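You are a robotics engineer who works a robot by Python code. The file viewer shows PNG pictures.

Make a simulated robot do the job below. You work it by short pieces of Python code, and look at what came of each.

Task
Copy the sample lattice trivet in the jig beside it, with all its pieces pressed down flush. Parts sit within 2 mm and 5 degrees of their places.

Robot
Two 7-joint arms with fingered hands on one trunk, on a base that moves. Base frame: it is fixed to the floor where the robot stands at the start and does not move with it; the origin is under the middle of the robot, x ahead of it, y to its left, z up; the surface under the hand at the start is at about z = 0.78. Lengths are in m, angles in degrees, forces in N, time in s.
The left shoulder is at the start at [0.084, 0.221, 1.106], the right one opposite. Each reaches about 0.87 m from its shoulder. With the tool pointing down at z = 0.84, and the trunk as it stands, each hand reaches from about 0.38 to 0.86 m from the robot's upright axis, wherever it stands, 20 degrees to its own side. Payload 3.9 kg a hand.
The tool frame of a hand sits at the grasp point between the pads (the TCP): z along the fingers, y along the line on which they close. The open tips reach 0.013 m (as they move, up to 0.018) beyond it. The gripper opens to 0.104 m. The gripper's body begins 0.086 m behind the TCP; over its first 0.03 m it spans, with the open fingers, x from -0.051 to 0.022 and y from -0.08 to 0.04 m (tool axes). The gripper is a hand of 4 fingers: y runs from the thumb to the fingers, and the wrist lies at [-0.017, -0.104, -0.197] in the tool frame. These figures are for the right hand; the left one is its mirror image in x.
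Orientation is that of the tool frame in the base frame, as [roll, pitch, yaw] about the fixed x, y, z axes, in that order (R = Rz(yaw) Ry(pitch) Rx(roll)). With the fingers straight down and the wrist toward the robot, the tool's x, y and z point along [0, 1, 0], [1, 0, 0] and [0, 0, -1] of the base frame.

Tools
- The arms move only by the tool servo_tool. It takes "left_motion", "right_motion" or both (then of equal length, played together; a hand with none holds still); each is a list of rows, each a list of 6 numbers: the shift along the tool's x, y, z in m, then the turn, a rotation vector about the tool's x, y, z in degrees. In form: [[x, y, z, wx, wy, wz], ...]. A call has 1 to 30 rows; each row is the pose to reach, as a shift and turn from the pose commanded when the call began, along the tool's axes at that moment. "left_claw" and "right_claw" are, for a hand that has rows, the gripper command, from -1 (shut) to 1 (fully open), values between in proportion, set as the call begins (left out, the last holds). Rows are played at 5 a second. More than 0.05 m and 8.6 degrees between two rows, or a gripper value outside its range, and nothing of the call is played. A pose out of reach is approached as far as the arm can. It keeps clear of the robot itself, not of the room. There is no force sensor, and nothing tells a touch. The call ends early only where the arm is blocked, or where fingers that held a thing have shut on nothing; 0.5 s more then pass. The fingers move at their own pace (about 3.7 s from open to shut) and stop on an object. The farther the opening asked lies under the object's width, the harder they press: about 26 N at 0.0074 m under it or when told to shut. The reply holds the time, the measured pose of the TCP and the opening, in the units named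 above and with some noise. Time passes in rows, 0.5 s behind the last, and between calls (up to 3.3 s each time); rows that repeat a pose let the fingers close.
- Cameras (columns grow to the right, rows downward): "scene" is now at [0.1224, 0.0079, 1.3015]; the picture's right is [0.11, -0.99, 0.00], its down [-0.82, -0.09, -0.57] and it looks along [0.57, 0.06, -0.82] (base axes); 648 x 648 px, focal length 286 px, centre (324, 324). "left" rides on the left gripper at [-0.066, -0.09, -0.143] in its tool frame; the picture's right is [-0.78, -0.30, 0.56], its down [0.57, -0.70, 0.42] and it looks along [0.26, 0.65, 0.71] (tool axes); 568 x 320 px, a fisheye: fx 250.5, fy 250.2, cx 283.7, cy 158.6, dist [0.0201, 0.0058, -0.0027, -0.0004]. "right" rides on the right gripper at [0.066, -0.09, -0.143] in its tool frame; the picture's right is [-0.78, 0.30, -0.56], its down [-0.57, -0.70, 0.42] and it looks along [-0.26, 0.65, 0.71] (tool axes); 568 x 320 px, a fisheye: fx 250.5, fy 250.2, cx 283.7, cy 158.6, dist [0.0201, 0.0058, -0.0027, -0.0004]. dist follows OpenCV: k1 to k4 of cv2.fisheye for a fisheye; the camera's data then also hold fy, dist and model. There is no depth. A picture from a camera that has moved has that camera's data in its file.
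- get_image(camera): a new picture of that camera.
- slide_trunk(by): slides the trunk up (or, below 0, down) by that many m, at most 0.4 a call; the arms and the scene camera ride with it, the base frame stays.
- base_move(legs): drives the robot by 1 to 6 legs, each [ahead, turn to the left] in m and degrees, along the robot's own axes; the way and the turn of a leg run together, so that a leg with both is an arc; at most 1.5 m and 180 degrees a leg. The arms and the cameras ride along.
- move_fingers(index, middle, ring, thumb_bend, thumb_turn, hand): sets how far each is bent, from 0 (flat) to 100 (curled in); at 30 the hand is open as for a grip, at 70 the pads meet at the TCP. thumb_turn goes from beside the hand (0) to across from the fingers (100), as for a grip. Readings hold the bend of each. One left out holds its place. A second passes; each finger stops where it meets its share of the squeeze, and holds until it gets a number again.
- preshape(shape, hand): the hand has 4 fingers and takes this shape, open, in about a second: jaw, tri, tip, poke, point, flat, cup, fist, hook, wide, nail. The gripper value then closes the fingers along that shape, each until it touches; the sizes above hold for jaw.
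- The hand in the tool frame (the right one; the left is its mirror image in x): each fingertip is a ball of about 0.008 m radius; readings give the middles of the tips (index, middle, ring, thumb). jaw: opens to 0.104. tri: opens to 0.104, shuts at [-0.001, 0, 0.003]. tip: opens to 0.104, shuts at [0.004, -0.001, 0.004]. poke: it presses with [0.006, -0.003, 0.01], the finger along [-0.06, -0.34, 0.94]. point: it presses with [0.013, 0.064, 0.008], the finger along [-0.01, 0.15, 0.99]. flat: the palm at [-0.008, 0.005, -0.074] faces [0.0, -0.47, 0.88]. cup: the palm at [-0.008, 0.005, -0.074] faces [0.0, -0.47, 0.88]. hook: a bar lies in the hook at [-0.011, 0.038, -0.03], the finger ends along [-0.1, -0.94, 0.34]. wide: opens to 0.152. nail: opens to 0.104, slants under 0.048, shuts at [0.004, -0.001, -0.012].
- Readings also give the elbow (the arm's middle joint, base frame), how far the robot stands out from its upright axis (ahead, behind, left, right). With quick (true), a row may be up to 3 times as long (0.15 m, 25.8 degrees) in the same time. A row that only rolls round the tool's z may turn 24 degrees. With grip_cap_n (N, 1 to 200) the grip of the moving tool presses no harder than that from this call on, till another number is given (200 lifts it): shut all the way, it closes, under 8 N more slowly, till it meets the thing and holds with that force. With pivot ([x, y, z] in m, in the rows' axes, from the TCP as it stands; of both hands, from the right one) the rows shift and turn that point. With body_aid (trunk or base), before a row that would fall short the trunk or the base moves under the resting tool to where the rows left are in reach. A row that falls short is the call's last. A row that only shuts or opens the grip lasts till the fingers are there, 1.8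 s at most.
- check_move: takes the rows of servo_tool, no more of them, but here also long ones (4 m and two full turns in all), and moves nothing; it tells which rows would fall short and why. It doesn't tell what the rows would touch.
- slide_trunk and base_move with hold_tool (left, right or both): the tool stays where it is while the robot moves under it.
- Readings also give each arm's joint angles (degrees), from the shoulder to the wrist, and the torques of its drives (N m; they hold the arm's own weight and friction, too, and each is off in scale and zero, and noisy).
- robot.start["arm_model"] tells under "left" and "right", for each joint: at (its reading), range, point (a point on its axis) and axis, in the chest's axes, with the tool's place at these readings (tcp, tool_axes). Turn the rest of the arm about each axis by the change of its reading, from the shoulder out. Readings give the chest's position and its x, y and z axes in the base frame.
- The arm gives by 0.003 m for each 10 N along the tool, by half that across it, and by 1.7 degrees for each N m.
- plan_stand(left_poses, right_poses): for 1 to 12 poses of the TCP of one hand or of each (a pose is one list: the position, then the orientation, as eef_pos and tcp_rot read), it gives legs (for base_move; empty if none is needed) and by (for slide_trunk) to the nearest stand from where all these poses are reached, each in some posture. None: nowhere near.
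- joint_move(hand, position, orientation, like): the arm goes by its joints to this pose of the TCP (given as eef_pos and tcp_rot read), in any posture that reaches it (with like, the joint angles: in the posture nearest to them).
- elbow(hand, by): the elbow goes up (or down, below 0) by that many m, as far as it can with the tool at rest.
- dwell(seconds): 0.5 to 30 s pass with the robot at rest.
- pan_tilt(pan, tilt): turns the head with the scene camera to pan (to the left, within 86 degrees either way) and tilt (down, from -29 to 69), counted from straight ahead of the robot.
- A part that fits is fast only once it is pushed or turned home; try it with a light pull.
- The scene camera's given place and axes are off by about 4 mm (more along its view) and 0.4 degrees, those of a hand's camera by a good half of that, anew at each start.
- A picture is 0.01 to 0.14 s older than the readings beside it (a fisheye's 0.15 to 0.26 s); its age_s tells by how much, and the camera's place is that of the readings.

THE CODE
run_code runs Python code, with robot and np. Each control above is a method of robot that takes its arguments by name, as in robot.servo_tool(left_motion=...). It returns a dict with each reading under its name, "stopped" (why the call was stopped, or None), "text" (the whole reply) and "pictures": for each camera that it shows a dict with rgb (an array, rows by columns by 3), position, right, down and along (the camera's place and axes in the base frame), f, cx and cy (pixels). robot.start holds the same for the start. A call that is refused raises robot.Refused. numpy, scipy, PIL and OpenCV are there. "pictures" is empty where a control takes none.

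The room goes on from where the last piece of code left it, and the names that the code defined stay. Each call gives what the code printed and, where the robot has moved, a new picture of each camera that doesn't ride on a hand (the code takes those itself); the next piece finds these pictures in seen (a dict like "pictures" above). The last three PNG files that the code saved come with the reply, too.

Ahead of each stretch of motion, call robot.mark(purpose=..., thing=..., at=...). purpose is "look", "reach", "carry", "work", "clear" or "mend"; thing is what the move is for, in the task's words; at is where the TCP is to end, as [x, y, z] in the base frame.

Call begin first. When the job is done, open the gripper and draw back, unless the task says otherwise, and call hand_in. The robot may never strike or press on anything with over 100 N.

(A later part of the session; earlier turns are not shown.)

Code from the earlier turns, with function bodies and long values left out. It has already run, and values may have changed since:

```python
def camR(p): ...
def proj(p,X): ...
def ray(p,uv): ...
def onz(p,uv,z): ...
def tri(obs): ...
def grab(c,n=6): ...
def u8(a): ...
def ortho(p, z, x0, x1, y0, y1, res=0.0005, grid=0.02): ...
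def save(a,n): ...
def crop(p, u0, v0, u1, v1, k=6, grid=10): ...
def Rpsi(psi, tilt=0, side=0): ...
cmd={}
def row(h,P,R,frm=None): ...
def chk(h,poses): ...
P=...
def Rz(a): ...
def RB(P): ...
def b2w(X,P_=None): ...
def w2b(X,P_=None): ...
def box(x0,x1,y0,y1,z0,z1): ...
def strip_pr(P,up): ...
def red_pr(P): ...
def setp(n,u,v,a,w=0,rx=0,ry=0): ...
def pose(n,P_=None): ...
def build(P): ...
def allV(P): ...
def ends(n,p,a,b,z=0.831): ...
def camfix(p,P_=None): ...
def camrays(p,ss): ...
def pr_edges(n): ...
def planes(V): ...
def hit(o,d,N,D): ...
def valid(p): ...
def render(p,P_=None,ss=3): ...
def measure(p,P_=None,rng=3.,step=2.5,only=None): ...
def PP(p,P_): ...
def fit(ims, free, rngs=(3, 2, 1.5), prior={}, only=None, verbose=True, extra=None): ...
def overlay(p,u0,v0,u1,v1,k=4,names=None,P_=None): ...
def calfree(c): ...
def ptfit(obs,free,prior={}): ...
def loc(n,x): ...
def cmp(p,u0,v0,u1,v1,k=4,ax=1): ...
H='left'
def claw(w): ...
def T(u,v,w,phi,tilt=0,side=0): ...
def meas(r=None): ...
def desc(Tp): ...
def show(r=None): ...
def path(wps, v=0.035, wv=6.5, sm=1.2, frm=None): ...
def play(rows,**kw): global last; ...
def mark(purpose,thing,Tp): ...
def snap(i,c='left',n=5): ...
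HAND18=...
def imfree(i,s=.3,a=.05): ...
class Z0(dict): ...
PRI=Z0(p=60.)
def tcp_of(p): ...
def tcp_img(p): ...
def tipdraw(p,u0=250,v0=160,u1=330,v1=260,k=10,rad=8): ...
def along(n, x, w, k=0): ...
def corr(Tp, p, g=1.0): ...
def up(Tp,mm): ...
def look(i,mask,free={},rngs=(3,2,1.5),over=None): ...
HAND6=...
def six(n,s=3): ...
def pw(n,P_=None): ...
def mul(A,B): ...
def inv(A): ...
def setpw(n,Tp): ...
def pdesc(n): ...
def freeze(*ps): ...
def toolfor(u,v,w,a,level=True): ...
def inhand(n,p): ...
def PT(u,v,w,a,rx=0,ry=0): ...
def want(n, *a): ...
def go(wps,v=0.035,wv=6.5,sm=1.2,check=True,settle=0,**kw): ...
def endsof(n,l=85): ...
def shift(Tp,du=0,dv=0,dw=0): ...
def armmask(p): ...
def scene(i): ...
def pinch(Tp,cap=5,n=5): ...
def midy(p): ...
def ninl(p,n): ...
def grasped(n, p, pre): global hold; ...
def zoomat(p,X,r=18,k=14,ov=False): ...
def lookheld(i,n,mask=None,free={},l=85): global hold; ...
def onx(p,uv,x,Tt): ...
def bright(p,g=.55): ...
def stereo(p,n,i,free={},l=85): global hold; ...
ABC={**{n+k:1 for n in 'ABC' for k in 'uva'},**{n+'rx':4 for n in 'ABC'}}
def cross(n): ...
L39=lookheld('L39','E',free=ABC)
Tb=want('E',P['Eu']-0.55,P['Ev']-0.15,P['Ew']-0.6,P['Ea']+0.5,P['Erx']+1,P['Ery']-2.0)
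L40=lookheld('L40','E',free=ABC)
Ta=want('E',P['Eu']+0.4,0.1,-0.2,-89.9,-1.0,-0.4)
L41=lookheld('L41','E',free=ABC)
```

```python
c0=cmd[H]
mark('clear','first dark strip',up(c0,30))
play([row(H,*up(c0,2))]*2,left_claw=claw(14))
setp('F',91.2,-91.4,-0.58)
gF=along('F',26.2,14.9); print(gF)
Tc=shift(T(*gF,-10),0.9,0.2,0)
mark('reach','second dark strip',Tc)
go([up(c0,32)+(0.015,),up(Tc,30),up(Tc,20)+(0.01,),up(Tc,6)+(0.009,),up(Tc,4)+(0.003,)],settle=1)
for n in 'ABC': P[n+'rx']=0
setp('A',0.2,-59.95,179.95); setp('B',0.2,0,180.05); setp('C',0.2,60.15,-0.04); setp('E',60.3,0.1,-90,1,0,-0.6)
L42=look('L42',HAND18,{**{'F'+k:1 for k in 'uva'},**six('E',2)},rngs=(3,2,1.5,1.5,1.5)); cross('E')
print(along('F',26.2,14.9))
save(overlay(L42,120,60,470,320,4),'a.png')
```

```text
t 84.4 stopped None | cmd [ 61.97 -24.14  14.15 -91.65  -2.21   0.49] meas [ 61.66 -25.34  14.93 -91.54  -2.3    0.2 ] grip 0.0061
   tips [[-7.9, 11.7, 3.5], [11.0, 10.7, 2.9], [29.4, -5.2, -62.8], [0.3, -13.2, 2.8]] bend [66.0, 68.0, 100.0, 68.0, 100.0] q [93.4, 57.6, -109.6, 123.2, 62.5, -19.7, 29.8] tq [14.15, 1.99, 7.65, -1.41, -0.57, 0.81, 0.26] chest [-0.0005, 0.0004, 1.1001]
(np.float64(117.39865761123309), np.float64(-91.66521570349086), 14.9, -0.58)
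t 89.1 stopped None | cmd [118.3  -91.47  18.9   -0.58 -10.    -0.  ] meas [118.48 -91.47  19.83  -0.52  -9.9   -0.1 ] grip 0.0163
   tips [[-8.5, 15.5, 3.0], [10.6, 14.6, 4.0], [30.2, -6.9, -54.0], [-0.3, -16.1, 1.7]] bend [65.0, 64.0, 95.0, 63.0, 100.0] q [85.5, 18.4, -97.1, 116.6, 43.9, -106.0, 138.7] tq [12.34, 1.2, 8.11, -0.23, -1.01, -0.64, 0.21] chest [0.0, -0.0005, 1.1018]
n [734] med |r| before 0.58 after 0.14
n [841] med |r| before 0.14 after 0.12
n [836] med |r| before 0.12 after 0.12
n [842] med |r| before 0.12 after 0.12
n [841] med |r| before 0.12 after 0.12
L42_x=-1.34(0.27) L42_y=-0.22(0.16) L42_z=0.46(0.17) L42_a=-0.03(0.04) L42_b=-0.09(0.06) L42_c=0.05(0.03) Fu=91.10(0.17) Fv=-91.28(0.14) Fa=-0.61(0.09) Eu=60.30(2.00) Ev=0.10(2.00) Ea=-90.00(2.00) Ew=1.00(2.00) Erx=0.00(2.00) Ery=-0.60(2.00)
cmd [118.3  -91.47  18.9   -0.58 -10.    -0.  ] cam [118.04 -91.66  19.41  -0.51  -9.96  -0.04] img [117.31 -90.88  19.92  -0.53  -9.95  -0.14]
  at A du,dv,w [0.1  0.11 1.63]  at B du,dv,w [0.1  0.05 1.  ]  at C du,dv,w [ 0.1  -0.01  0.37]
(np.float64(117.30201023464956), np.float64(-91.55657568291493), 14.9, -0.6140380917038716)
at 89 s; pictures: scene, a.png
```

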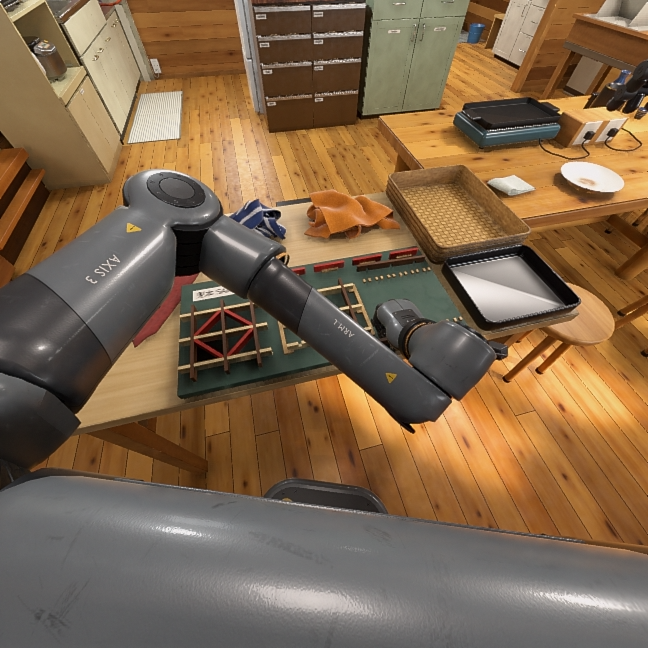

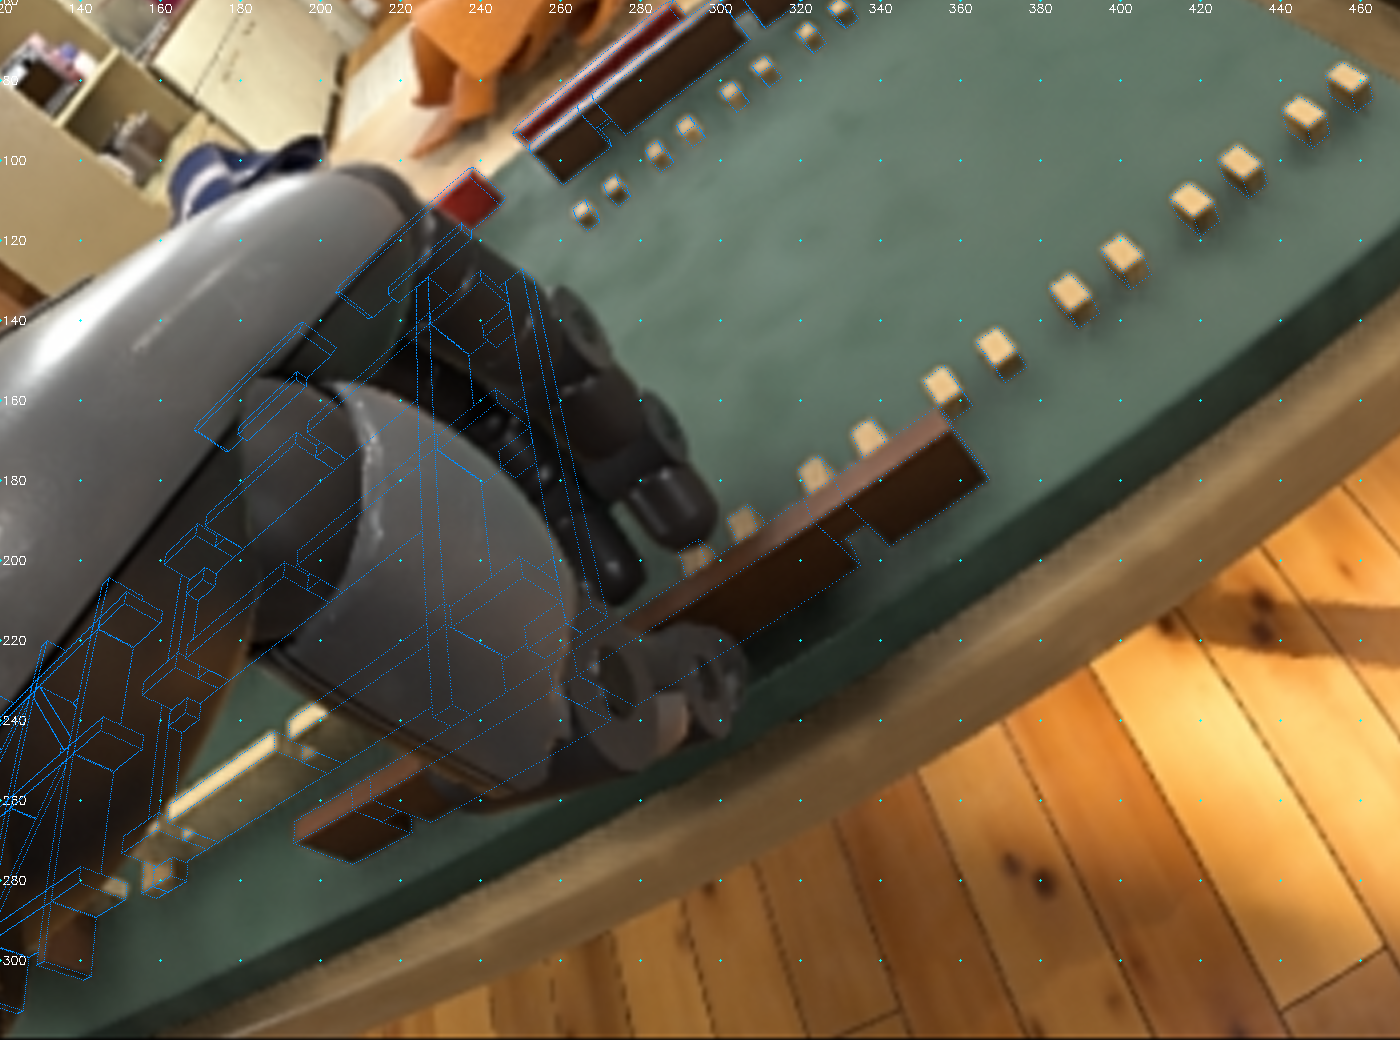

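```python
freeze(L42); pre=(P['Fu'],P['Fv'],P['Fa'])
go([shift(cmd[H],0.1,-0.7,-5.2)+(0.003,)],sm=.5)
play([[0,0,0,0,0,0]],left_claw=-1,grip_cap_n=5)
L43=look('L43',HAND6,rngs=(3,2,1.5,1.5)); grasped('F',L43,pre)
fit([L43],{'Fu':2},rngs=(1.5,),verbose=False)
save(overlay(L43,120,60,470,320,4),'a.png')
```

```text
t 90.1 stopped None | cmd [118.4  -92.17  13.7   -0.58 -10.    -0.  ] meas [119.05 -91.37  14.93  -0.52  -9.9   -0.1 ] grip 0.0163
   tips [[-8.5, 15.5, 3.0], [10.6, 14.6, 4.0], [30.2, -6.9, -54.0], [-0.3, -16.1, 1.7]] bend [65.0, 64.0, 95.0, 63.0, 100.0] q [85.1, 18.0, -97.7, 116.1, 43.4, -105.7, 138.9] tq [12.93, -0.01, 7.08, -0.12, -0.85, -0.66, 0.29] chest [-0.0001, -0.0005, 1.1018]
t 91.4 stopped None | cmd [118.4  -92.17  13.7   -0.58 -10.    -0.  ] meas [118.24 -91.81  16.53  -0.5  -10.1   -0.2 ] grip 0.0002
   tips [[-8.5, 10.6, 4.8], [11.4, 5.9, 4.3], [29.8, -7.5, -56.9], [-0.2, -10.0, 3.0]] bend [67.0, 70.0, 97.0, 69.0, 100.0] q [85.2, 18.0, -97.6, 116.2, 43.3, -105.9, 139.0] tq [12.02, -0.47, 6.53, 0.1, -0.42, -0.26, 0.1] chest [-0.0004, -0.0004, 1.1018]
n [700] med |r| before 0.33 after 0.16
n [702] med |r| before 0.16 after 0.14
n [701] med |r| before 0.14 after 0.13
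n [699] med |r| before 0.14 after 0.13
L43_x=-1.26(0.30) L43_y=0.27(0.17) L43_z=0.87(0.19) L43_a=0.06(0.04) L43_b=-0.16(0.06) L43_c=0.05(0.03)
cmd [118.4  -92.17  13.7   -0.58 -10.    -0.  ] cam [118.95 -90.92  16.35  -0.5  -10.2   -0.16] img [117.92 -90.42  16.04  -0.5  -10.08  -0.29]
F u=90.49 v=-88.97 w=0.00 a=-0.29 rx=0.46 ry=0.00 | in hand [27.51 -1.62 15.87] [170.39  -0.34 179.79]
inliers (13, 0.44)
at 91 s; pictures: scene, a.png
```

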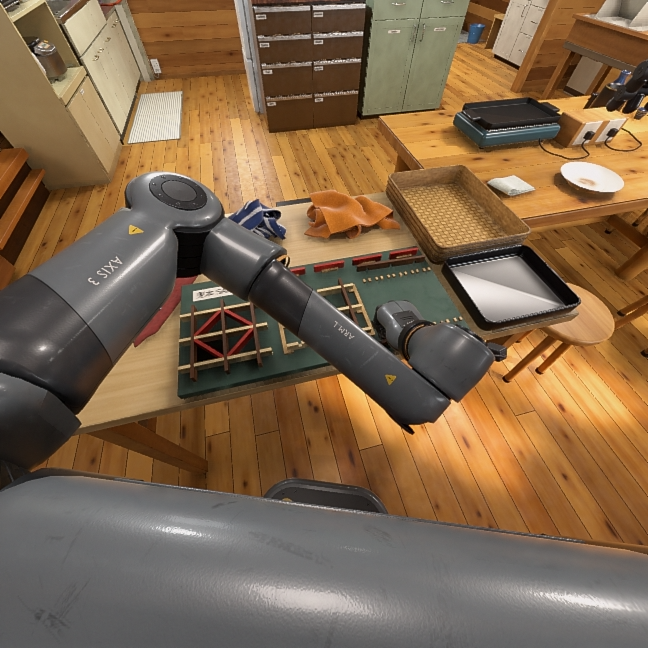

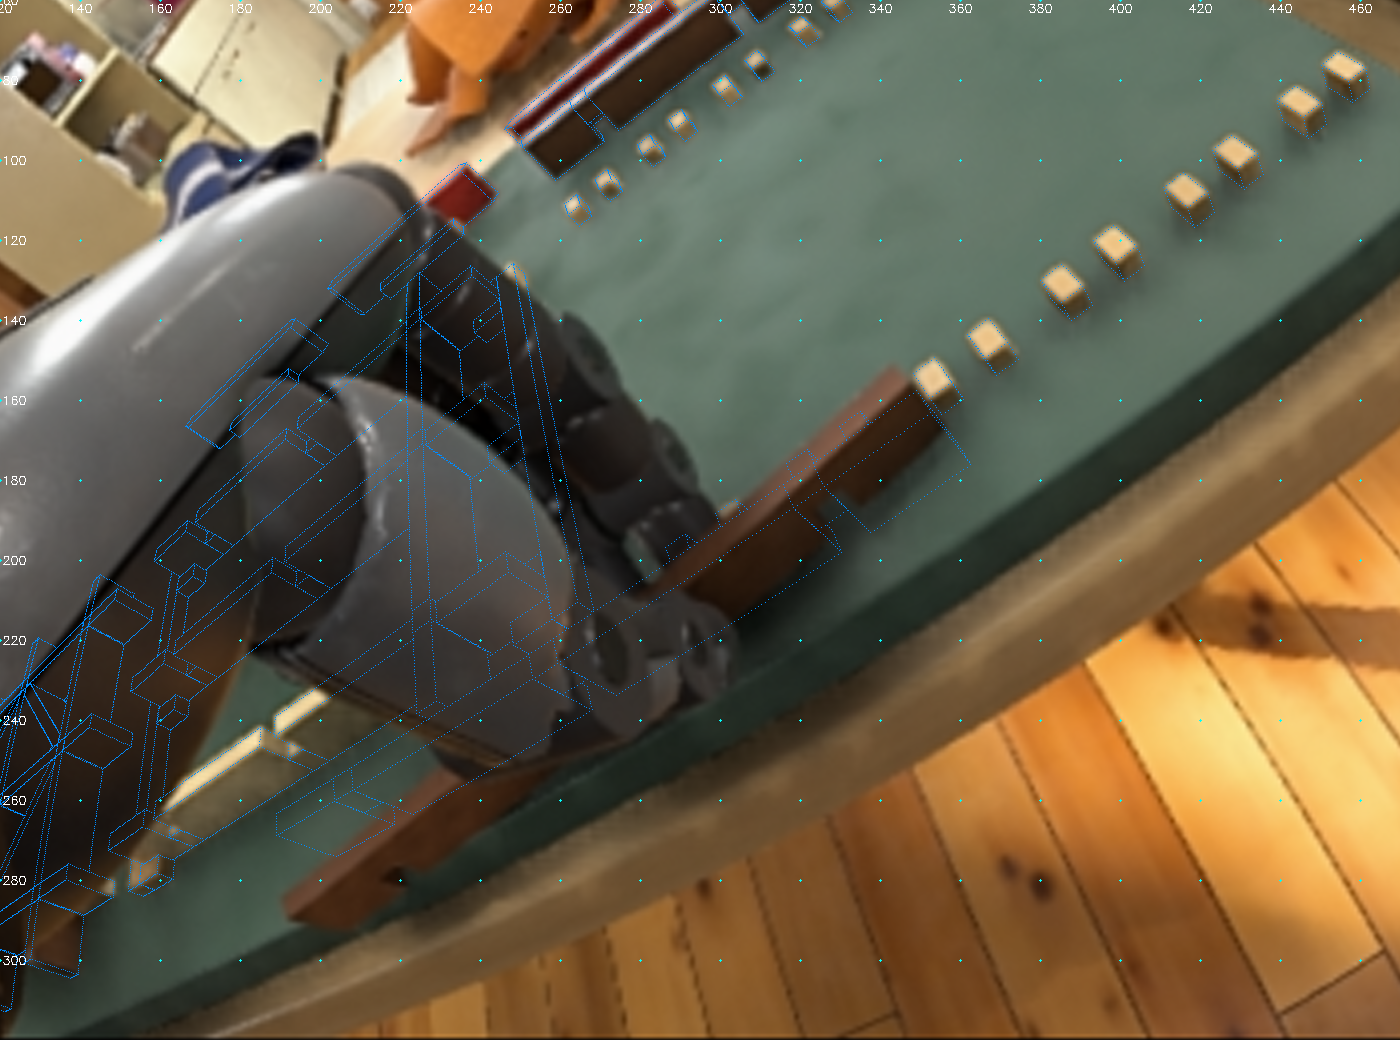

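```python
L43.pop('over'); setp('F',91,-95,10)
ptfit([(L43,loc('F',(85,3,17.6)),(343.5,151.3)),(L43,loc('F',(85,-3,17.6)),(348,156.3)),(L43,loc('F',(85,-3,0)),(357,168)),(L43,loc('F',(-85,3,17.6)),(190.7,285.2)),(L43,loc('F',(-85,-3,17.6)),(191.5,290.3)),(L43,loc('F',(-85,-3,0)),(208.5,292.5))],{'Fu':5,'Fv':10,'Fa':10,'Frx':10})
fit([L43],{**imfree('L43',1.5,.2),**six('F',3)},rngs=(2,1.5,1.5,1.5),prior=PRI); hold=inhand('F',L43); endsof('F'); print(ninl(L43,'F')); freeze(L43)
print('mat edge',[w2b(onz(camfix(L43),uv,P['bz']/1000)).round(1) for uv in ((400,178.5),(340,217.5),(180,309))])
save(overlay(L43,150,120,400,320,5),'a.png')
```

```text
{'Fu': 91.24, 'Fv': -94.45, 'Fa': 10.14, 'Frx': 7.54} [ 0.2 -0.1  0.7 -0.3  0.  -0.6 -0.8 -0.5 -0.2  0.3 -1.8  0.6]
n [790] med |r| before 0.15 after 0.13
n [782] med |r| before 0.13 after 0.13
n [780] med |r| before 0.12 after 0.12
n [776] med |r| before 0.12 after 0.12
L43_x=-1.33(0.31) L43_y=0.29(0.17) L43_z=0.86(0.19) L43_a=0.06(0.04) L43_b=-0.18(0.06) L43_c=0.05(0.03) Fu=90.89(0.39) Fv=-94.27(1.70) Fa=10.49(1.43) Fw=0.05(1.65) Frx=6.27(1.86) Fry=0.16(1.47)
F u=90.89 v=-94.27 w=0.05 a=10.49 rx=6.27 ry=0.16 | in hand [27.04 -6.81 14.91] [176.44  -2.37 169.19]
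 ends [array([   7.31, -109.74,    0.28]), array([174.47, -78.79,  -0.19])]
(86, 0.09)
mat edge [array([ 195.5, -112.3,    0. ]), array([ 147.7, -111.2,    0. ]), array([ -35.9, -116.6,    0. ])]
at 91 s; pictures: a.png
```

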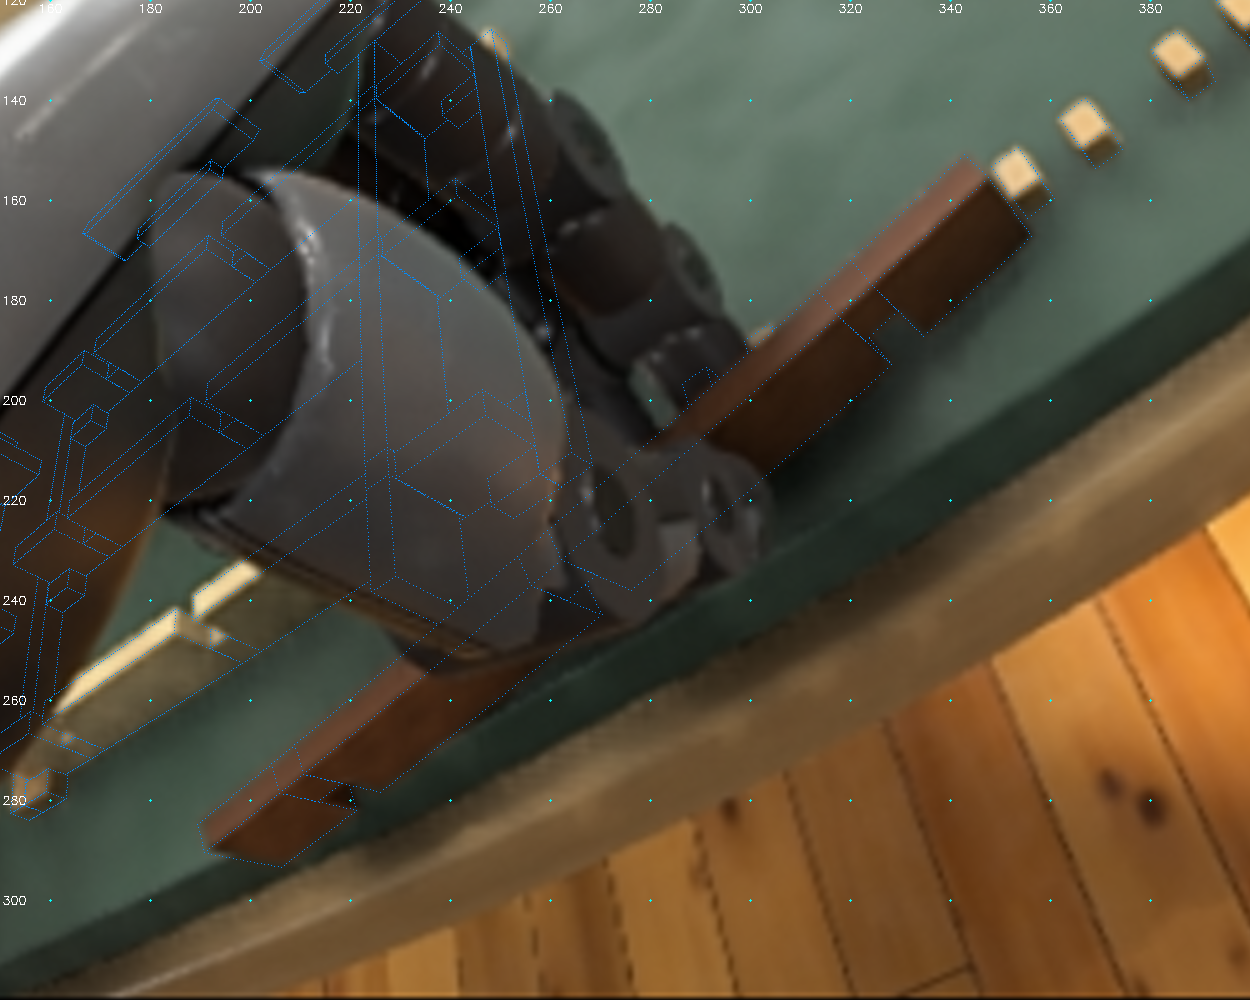

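```python
Ta=T(118.4,-97.2,15.0,-9.5,-7); Tb=T(118.4,-97.4,11.2,-10.5,-4)
mark('mend','second dark strip',Tb)
go([up(cmd[H],1.8)+(0.002,),Ta+(0.003,),Tb+(0.002,)],wv=4,sm=.7,settle=1)
L44=lookheld('L44','F')
save(overlay(L44,150,120,400,320,5),'a.png')
```

```text
t 93.2 stopped None | cmd [118.4 -97.4  11.2 -10.5  -4.    0. ] meas [119.2  -94.95  14.33 -10.63  -4.1   -0.1 ] grip 0.0002
   tips [[-8.5, 10.6, 4.8], [10.8, 4.7, 4.3], [29.4, -5.8, -61.6], [-0.2, -10.0, 3.0]] bend [66.0, 71.0, 100.0, 70.0, 100.0] q [85.0, 23.8, -97.1, 120.1, 41.9, -96.1, 129.6] tq [10.72, -0.35, 5.82, 0.68, -0.32, 0.49, 0.09] chest [-0.0004, -0.0001, 1.1018]
expected F u=90.34 v=-96.52 w=-1.04 a=0.33 rx=0.39 ry=1.56
cmd [118.4 -97.4  11.2 -10.5  -4.    0. ] img [117.96 -95.78  14.29 -10.6   -4.04  -0.03] err [-0.44  1.62  3.09 -0.1  -0.04 -0.03] {}
F u=90.72 v=-100.13 w=-5.80 a=4.23 rx=2.08 ry=-0.35 | in hand [ 25.99 -10.68  19.37] [178.19  -0.71 165.18]
 ends [array([   5.95, -106.4 ,   -6.32]), array([175.48, -93.86,  -5.27])]
inliers (48, 0.05)
at 93 s; pictures: scene, a.png
```

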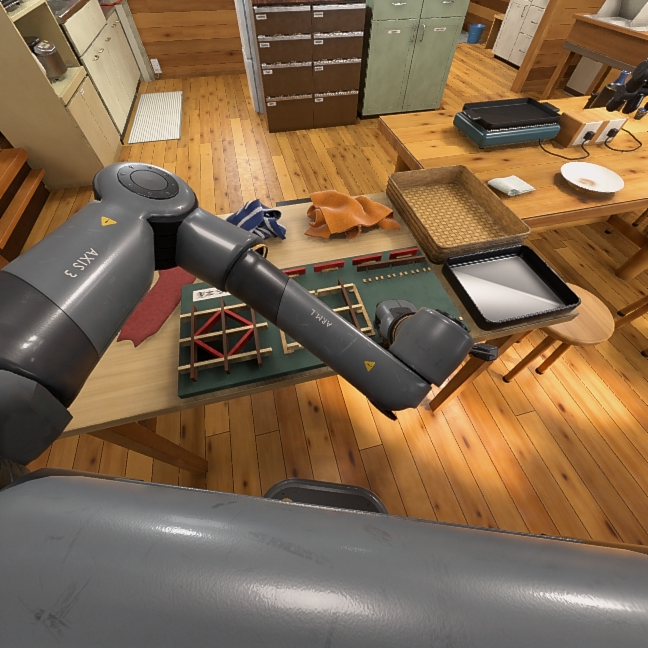

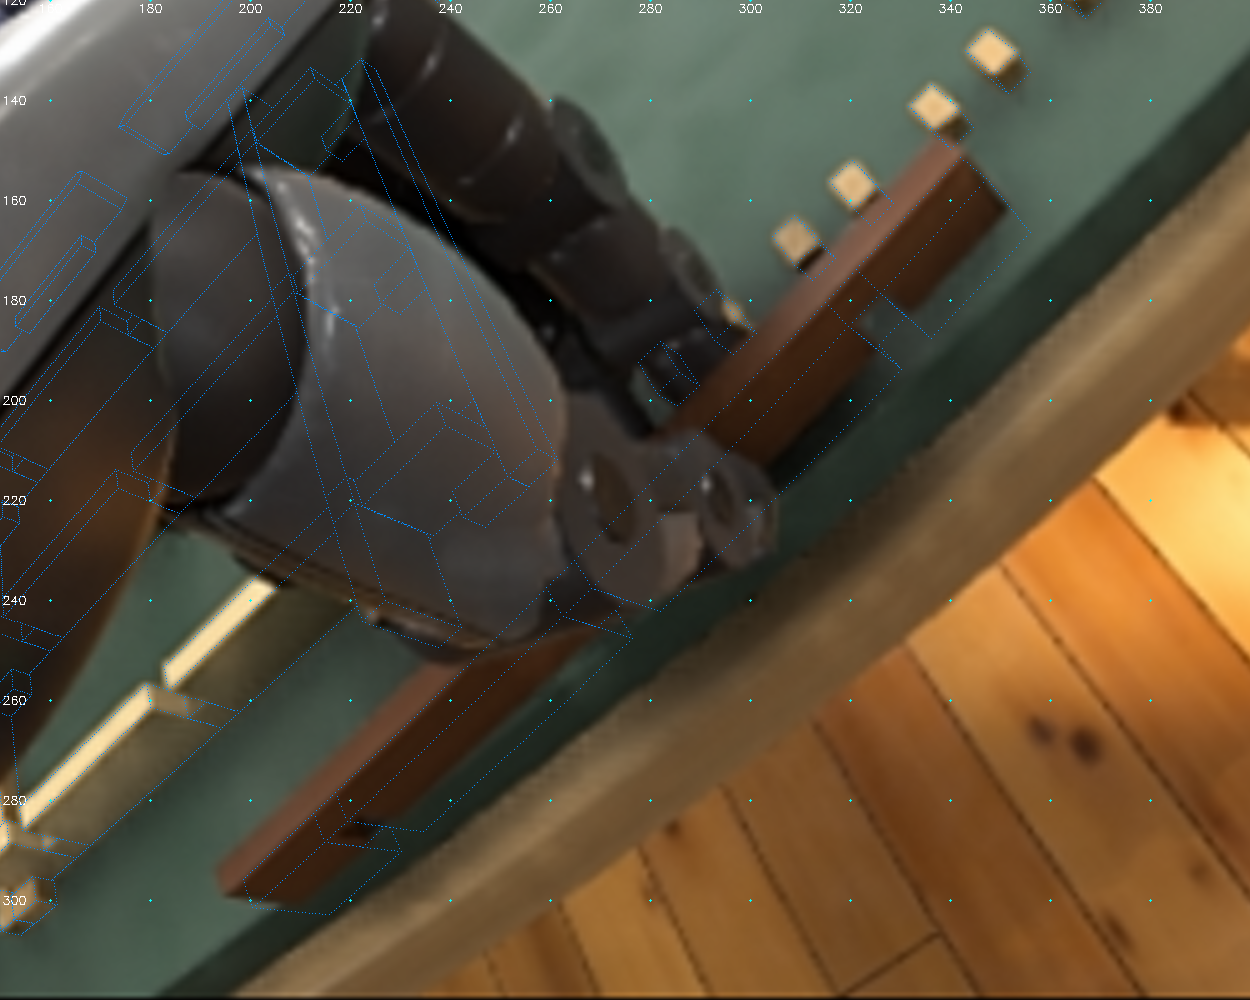

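```python
L44.pop('over'); setp('F',91,-97,4)
ptfit([(L44,loc('F',(85,3,17.6)),(337.5,146.5)),(L44,loc('F',(85,-3,17.6)),(342.7,150.7)),(L44,loc('F',(85,-3,0)),(351.8,161.5)),(L44,loc('F',(-85,3,17.6)),(192.8,294.2)),(L44,loc('F',(-85,-3,17.6)),(194.3,299)),(L44,loc('F',(-85,-3,0)),(211,301.5))],{'Fu':5,'Fv':10,'Fa':10,'Frx':10})
fit([L44],{**imfree('L44',1.5,.2),**six('F',3),'Fw':.3,'Fry':.2},rngs=(2,1.5,1.5,1.5),prior=PRI); hold=inhand('F',L44); endsof('F'); print(ninl(L44,'F')); freeze(L44)
print('mat edge',[w2b(onz(camfix(L44),uv,P['bz']/1000)).round(1) for uv in ((400,129.5),(360,167.5),(340,186),(181,319))])
save(overlay(L44,150,120,400,320,5),'a.png'); save(tipdraw(L44),'b.png')
```

```text
{'Fu': 90.77, 'Fv': -98.87, 'Fa': 4.6, 'Frx': 1.78} [-0.  -0.3  0.1 -0.3  0.2  0.3 -0.2 -0.4  0.2  0.7 -0.7 -0.1]
n [857] med |r| before 0.13 after 0.12
n [855] med |r| before 0.12 after 0.12
n [855] med |r| before 0.12 after 0.12
n [857] med |r| before 0.12 after 0.12
L44_x=-1.99(0.28) L44_y=-1.26(0.17) L44_z=0.96(0.17) L44_a=0.17(0.04) L44_b=-0.04(0.06) L44_c=0.06(0.02) Fu=90.80(0.23) Fv=-98.80(0.41) Fa=4.48(0.18) Fw=-0.03(0.28) Frx=2.10(1.12) Fry=-0.01(0.19)
F u=90.80 v=-98.80 w=-0.03 a=4.48 rx=2.10 ry=-0.01 | in hand [26.15 -8.95 13.71] [178.21  -1.07 164.95]
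 ends [array([   6.06, -105.45,   -0.05]), array([175.54, -92.16,  -0.01])]
(117, 0.11)
mat edge [array([ 217.5, -104.8,    0. ]), array([ 176.8, -103.8,    0. ]), array([ 157.2, -103.5,    0. ]), array([ -42.9, -105.4,    0. ])]
at 93 s; pictures: a.png, b.png
```

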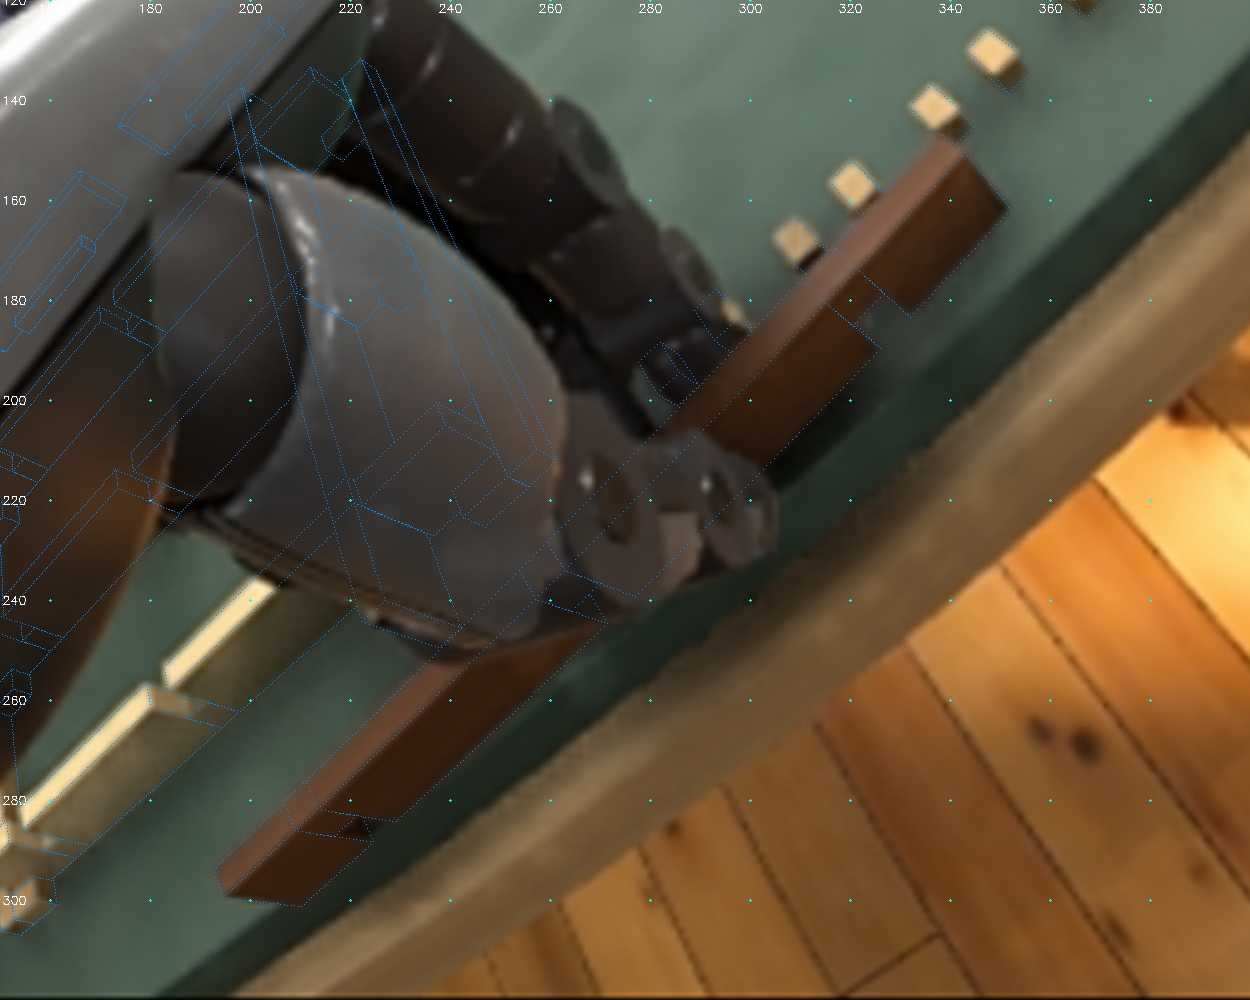

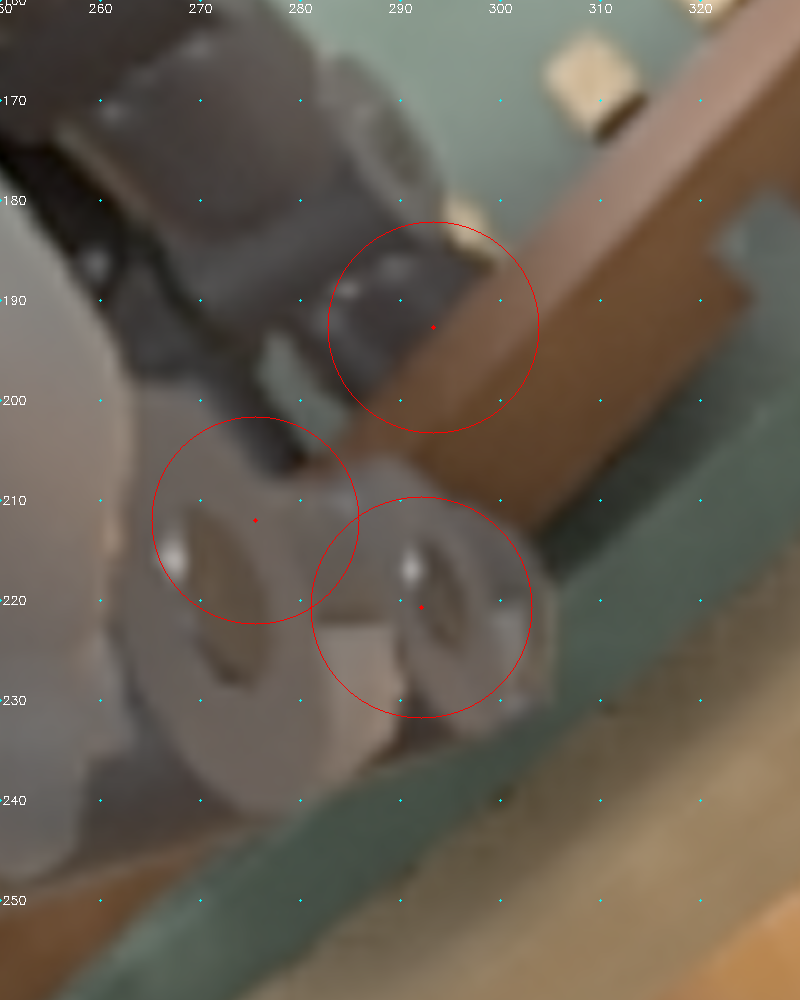

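```python
mark('mend','second dark strip',T(118.2,-98.2,12.6,4.5,-3))
play([row(H,*shift(cmd[H],0,0.9,2.2))]*3,left_claw=claw(14))
go([T(118.0,-98.0,12.7,4.5,-3)+(0.002,)],wv=5,sm=.7,settle=1)
P['Frx']=0;P['Fw']=0;P['Fry']=0
L45=look('L45',HAND18,{'Fu':2,'Fv':2,'Fa':2,'Frx':2},rngs=(3,2,1.5,1.5)); print(ninl(L45,'F'),along('F',26.2,13))
save(overlay(L45,150,120,400,320,5),'a.png')
```

```text
t 94.3 stopped None | cmd [118.4 -96.5  13.4 -10.5  -4.    0. ] meas [119.5  -95.59  13.83 -10.74  -3.9    0.1 ] grip 0.0102
   tips [[-8.6, 13.6, 3.7], [11.4, 14.1, 3.6], [30.4, -6.3, -58.5], [0.4, -16.9, 3.9]] bend [64.0, 65.0, 98.0, 67.0, 100.0] q [85.0, 23.8, -97.0, 120.1, 42.1, -96.1, 129.5] tq [13.53, 0.88, 7.55, -0.58, -0.92, -0.77, 0.28] chest [-0.0003, -0.0006, 1.1018]
t 95.6 stopped None | cmd [118.  -98.   12.7   4.5  -3.    0. ] meas [117.98 -97.37  14.03   4.57  -3.     0.  ] grip 0.012
   tips [[-8.4, 15.0, 3.9], [11.5, 15.3, 3.9], [29.8, -7.1, -53.9], [-0.7, -15.4, 2.7]] bend [65.0, 65.0, 95.0, 65.0, 100.0] q [83.4, 18.6, -93.0, 114.9, 50.1, -105.3, 140.0] tq [12.65, 0.29, 7.1, -0.69, -0.82, -0.82, 0.24] chest [0.0007, 0.0002, 1.1008]
n [603] med |r| before 0.32 after 0.17
n [800] med |r| before 0.18 after 0.13
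n [828] med |r| before 0.12 after 0.12
n [833] med |r| before 0.12 after 0.12
L45_x=-0.75(0.24) L45_y=0.24(0.19) L45_z=0.53(0.20) L45_a=-0.43(0.04) L45_b=-0.40(0.05) L45_c=-0.46(0.04) Fu=91.43(0.18) Fv=-98.57(0.30) Fa=2.76(0.10) Frx=-0.33(0.89)
cmd [118.  -98.   12.7   4.5  -3.    0. ] cam [116.63 -99.22  14.05   4.6   -3.05   0.03] img [117.11 -97.99  13.89   3.86  -3.03  -0.04]
(102, 0.12) (np.float64(117.60202780368971), np.float64(-97.31156776094868), 13, 2.7573231613007043)
at 96 s; pictures: scene, a.png
```

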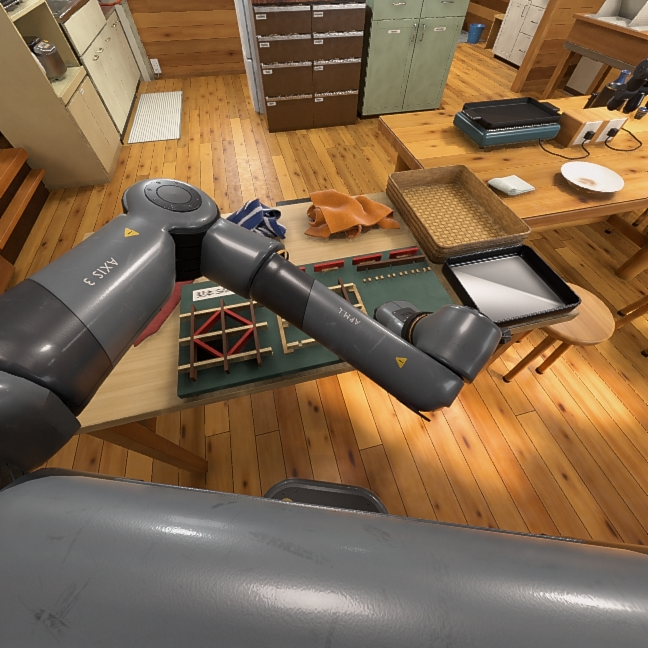

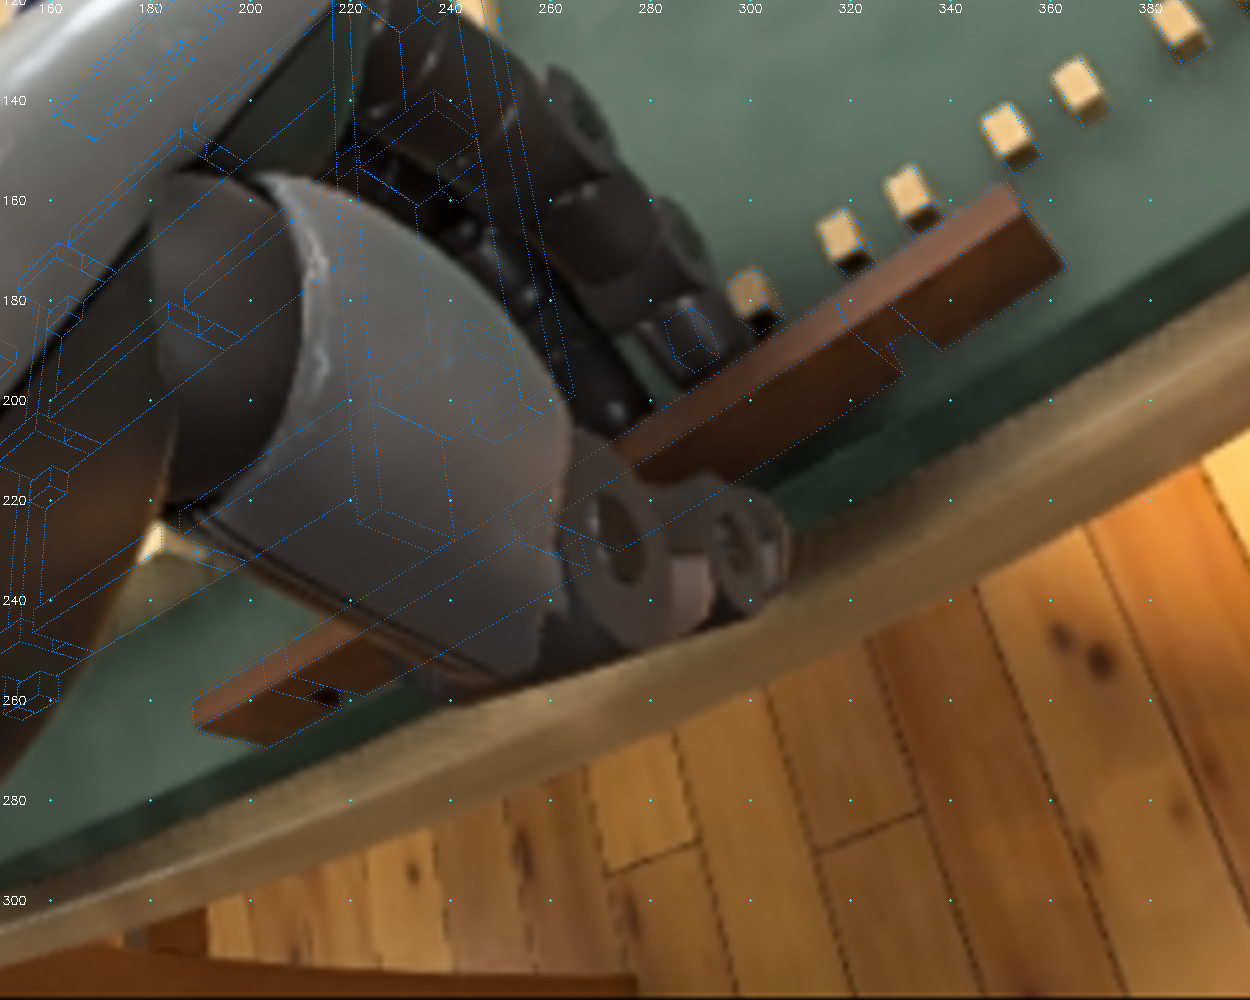

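```python
freeze(L45); pre=(P['Fu'],P['Fv'],P['Fa'])
pinch(T(118.3,-97.8,12.3,3.2,-3),n=4)
L46=look('L46',HAND6,rngs=(3,2,1.5,1.5)); grasped('F',L46,pre)
save(overlay(L46,150,120,400,320,5),'a.png')
```

```text
t 96.9 stopped None | cmd [118.3 -97.8  12.3   3.2  -3.    0. ] meas [118.23 -97.25  13.83   3.07  -3.     0.  ] grip 0.0012
   tips [[-7.1, 8.7, 3.9], [11.0, 8.2, 3.6], [29.4, -8.1, -59.2], [-0.2, -9.8, 2.6]] bend [69.0, 69.0, 99.0, 69.0, 100.0] q [83.5, 19.0, -93.4, 115.5, 49.4, -104.5, 138.9] tq [13.5, 0.24, 7.72, -0.37, -0.89, -0.65, 0.27] chest [0.001, -0.0001, 1.1008]
n [706] med |r| before 0.27 after 0.14
n [804] med |r| before 0.15 after 0.13
n [794] med |r| before 0.12 after 0.12
n [791] med |r| before 0.12 after 0.12
L46_x=-1.40(0.22) L46_y=-0.98(0.18) L46_z=2.19(0.21) L46_a=0.01(0.04) L46_b=-0.20(0.05) L46_c=-0.05(0.04)
cmd [118.3 -97.8  12.3   3.2  -3.    0. ] cam [ 118.07 -100.27   13.67    3.2    -3.15    0.07] img [117.26 -97.96  13.1    3.09  -3.01  -0.03]
F u=91.55 v=-100.30 w=0.00 a=5.07 rx=0.79 ry=0.00 | in hand [25.8  -1.68 13.07] [177.79  -0.13 178.01]
inliers (108, 0.11)
at 97 s; pictures: scene, a.png
```

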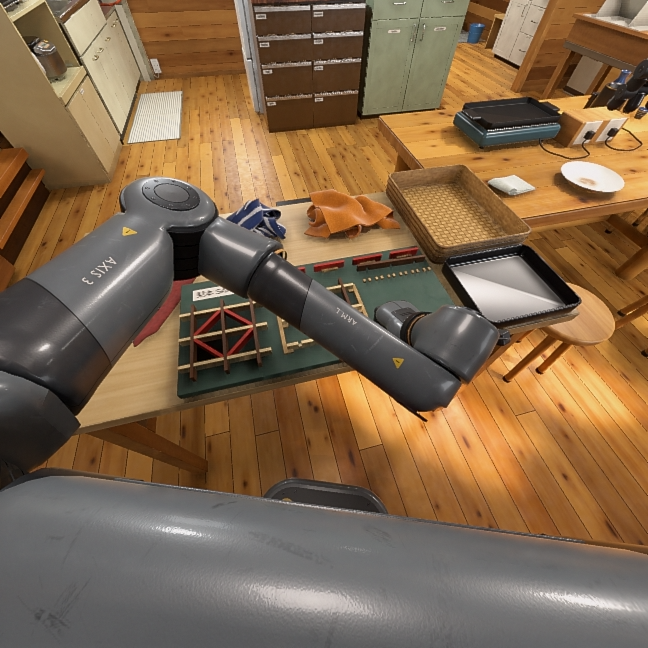

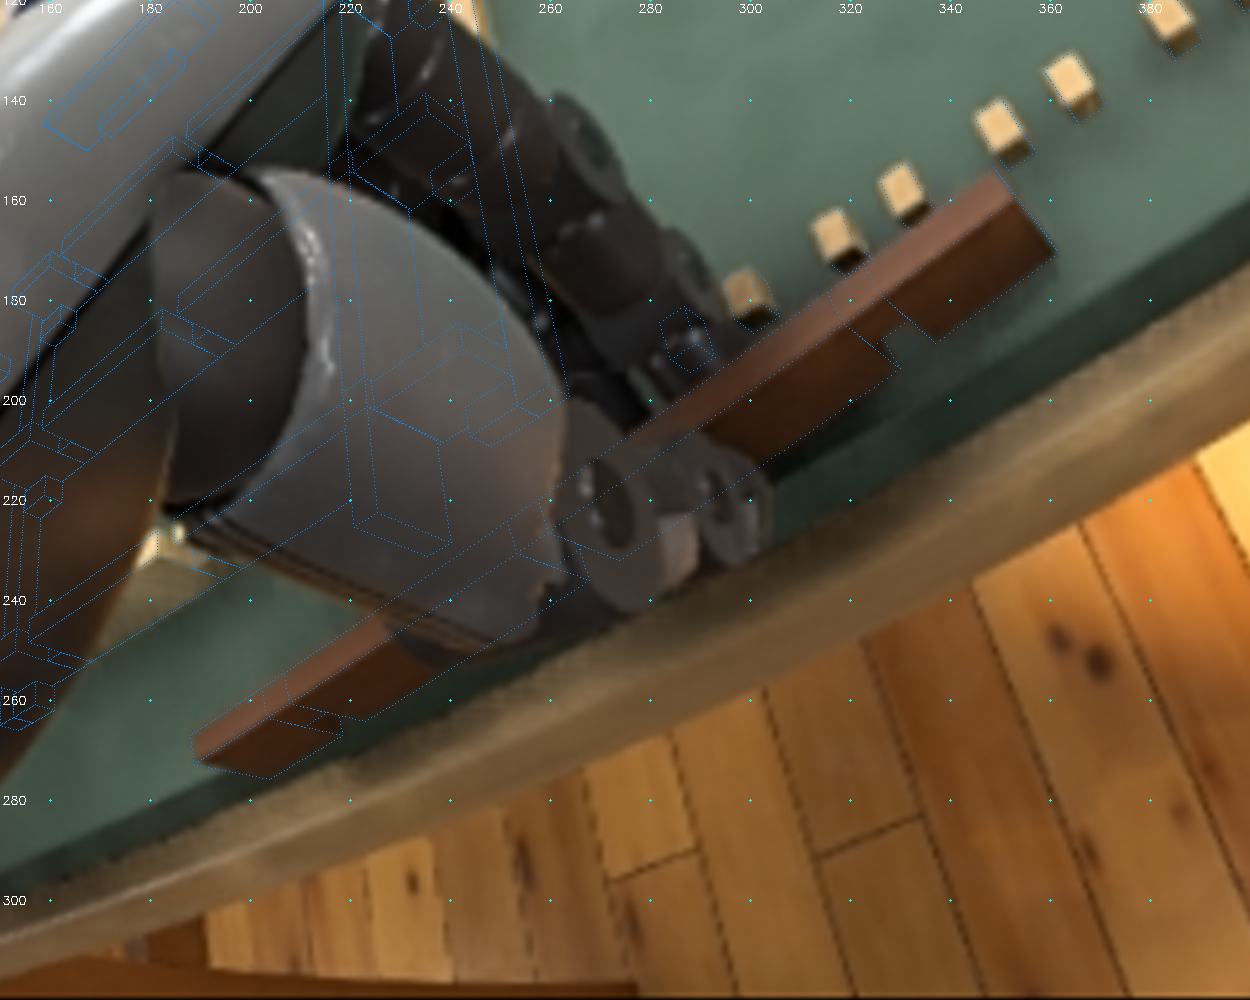

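```python
Th=shift(mul(PT(-60,0.8,23.5,-90.7,-2.8,1.3),inv(hold)),0.4,0.8,0); print(desc(Th))
mark('carry','second dark strip',toolfor(-59.8,0,0,-90))
c0=cmd[H]
go([up(c0,14)+(0.007,),up(shift(c0,-5,3),40)+(0.015,),up(Th,13),up(Th,3)+(0.007,),Th+(0.002,)],settle=2)
setp('E',60.3,0.1,-90,0.3,0,-0.2)
L47=lookheld('L47','F',free={**ABC,**six('E',2)}); cross('F')
S12=stereo(L47,'F','S12',free={**ABC,**six('E',2)}); cross('F'); cross('E')
save(overlay(L47,150,60,420,320,4),'a.png'); save(overlay(S12,250,260,400,360,8),'b.png')
```

```text
[-59.   -24.52  36.03 -92.67   0.63   1.15]
t 102.2 stopped None | cmd [-59.   -24.52  36.03 -92.67   0.63   1.15] meas [-58.68 -25.33  37.73 -92.51   1.     1.1 ] grip 0.001
   tips [[-7.1, 8.7, 3.9], [11.0, 8.2, 3.6], [30.5, -5.1, -62.6], [-0.2, -9.8, 2.6]] bend [69.0, 70.0, 100.0, 69.0, 100.0] q [105.7, 79.1, -122.7, 138.4, 79.9, -19.6, 6.2] tq [11.79, -0.44, 6.35, -1.31, -0.52, 0.8, 0.21] chest [0.0007, 0.0005, 1.1012]
expected F u=-59.63 v=0.56 w=24.25 a=-90.40 rx=-3.05 ry=1.36
cmd [-59.   -24.52  36.03 -92.67   0.63   1.15] img [-58.77 -25.62  36.62 -92.39   0.88   1.23] err [ 0.23 -1.1   0.59  0.28  0.25  0.08] {'Au': 0.39, 'Av': -60.13, 'Aa': 179.98, 'Bu': 0.2, 'Bv': -0.13, 'Ba': 180.23, 'Cu': 0.45, 'Cv': 60.06, 'Ca': 0.1, 'Arx': 0.24, 'Brx': -0.22, 'Crx': 0.49, 'Eu': 60.1, 'Ev': -0.0, 'Ea': -90.19, 'Ew': 0.25, 'Erx': -0.67, 'Ery': -0.13}
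F u=-60.29 v=0.46 w=24.63 a=-90.14 rx=-2.63 ry=0.68 | in hand [25.73 -2.42 12.59] [178.2    0.58 177.74]
 ends [array([-60.09,  85.45,  25.64]), array([-60.5 , -84.53,  23.62])]
inliers (143, 0.09)
  at A du,dv,w [-0.83  0.5  23.92]  at B du,dv,w [-0.5   0.9  24.63]  at C du,dv,w [-0.6   0.65 25.34]
stereo {'Au': 0.37, 'Av': -60.12, 'Aa': 179.99, 'Bu': 0.21, 'Bv': -0.09, 'Ba': 180.22, 'Cu': 0.46, 'Cv': 60.11, 'Ca': 0.12, 'Arx': 0.24, 'Brx': -0.47, 'Crx': 0.63, 'Eu': 60.09, 'Ev': 0.07, 'Ea': -90.03, 'Ew': 0.19, 'Erx': -0.91, 'Ery': -0.02}
F u=-60.21 v=0.49 w=24.47 a=-90.09 rx=-2.70 ry=0.77 | in hand [25.76 -2.33 12.75] [178.13   0.5  177.69]
 ends [array([-60.08,  85.49,  25.61]), array([-60.33, -84.5 ,  23.32])]
  at A du,dv,w [-0.67  0.53 23.66]  at B du,dv,w [-0.41  0.96 24.47]  at C du,dv,w [-0.58  0.7  25.27]
  at A du,dv,w [-0.31  0.19  0.21]  at B du,dv,w [-0.11 -0.08  0.19]  at C du,dv,w [-0.34 -0.17  0.17]
at 102 s; pictures: scene, a.png, b.png
```

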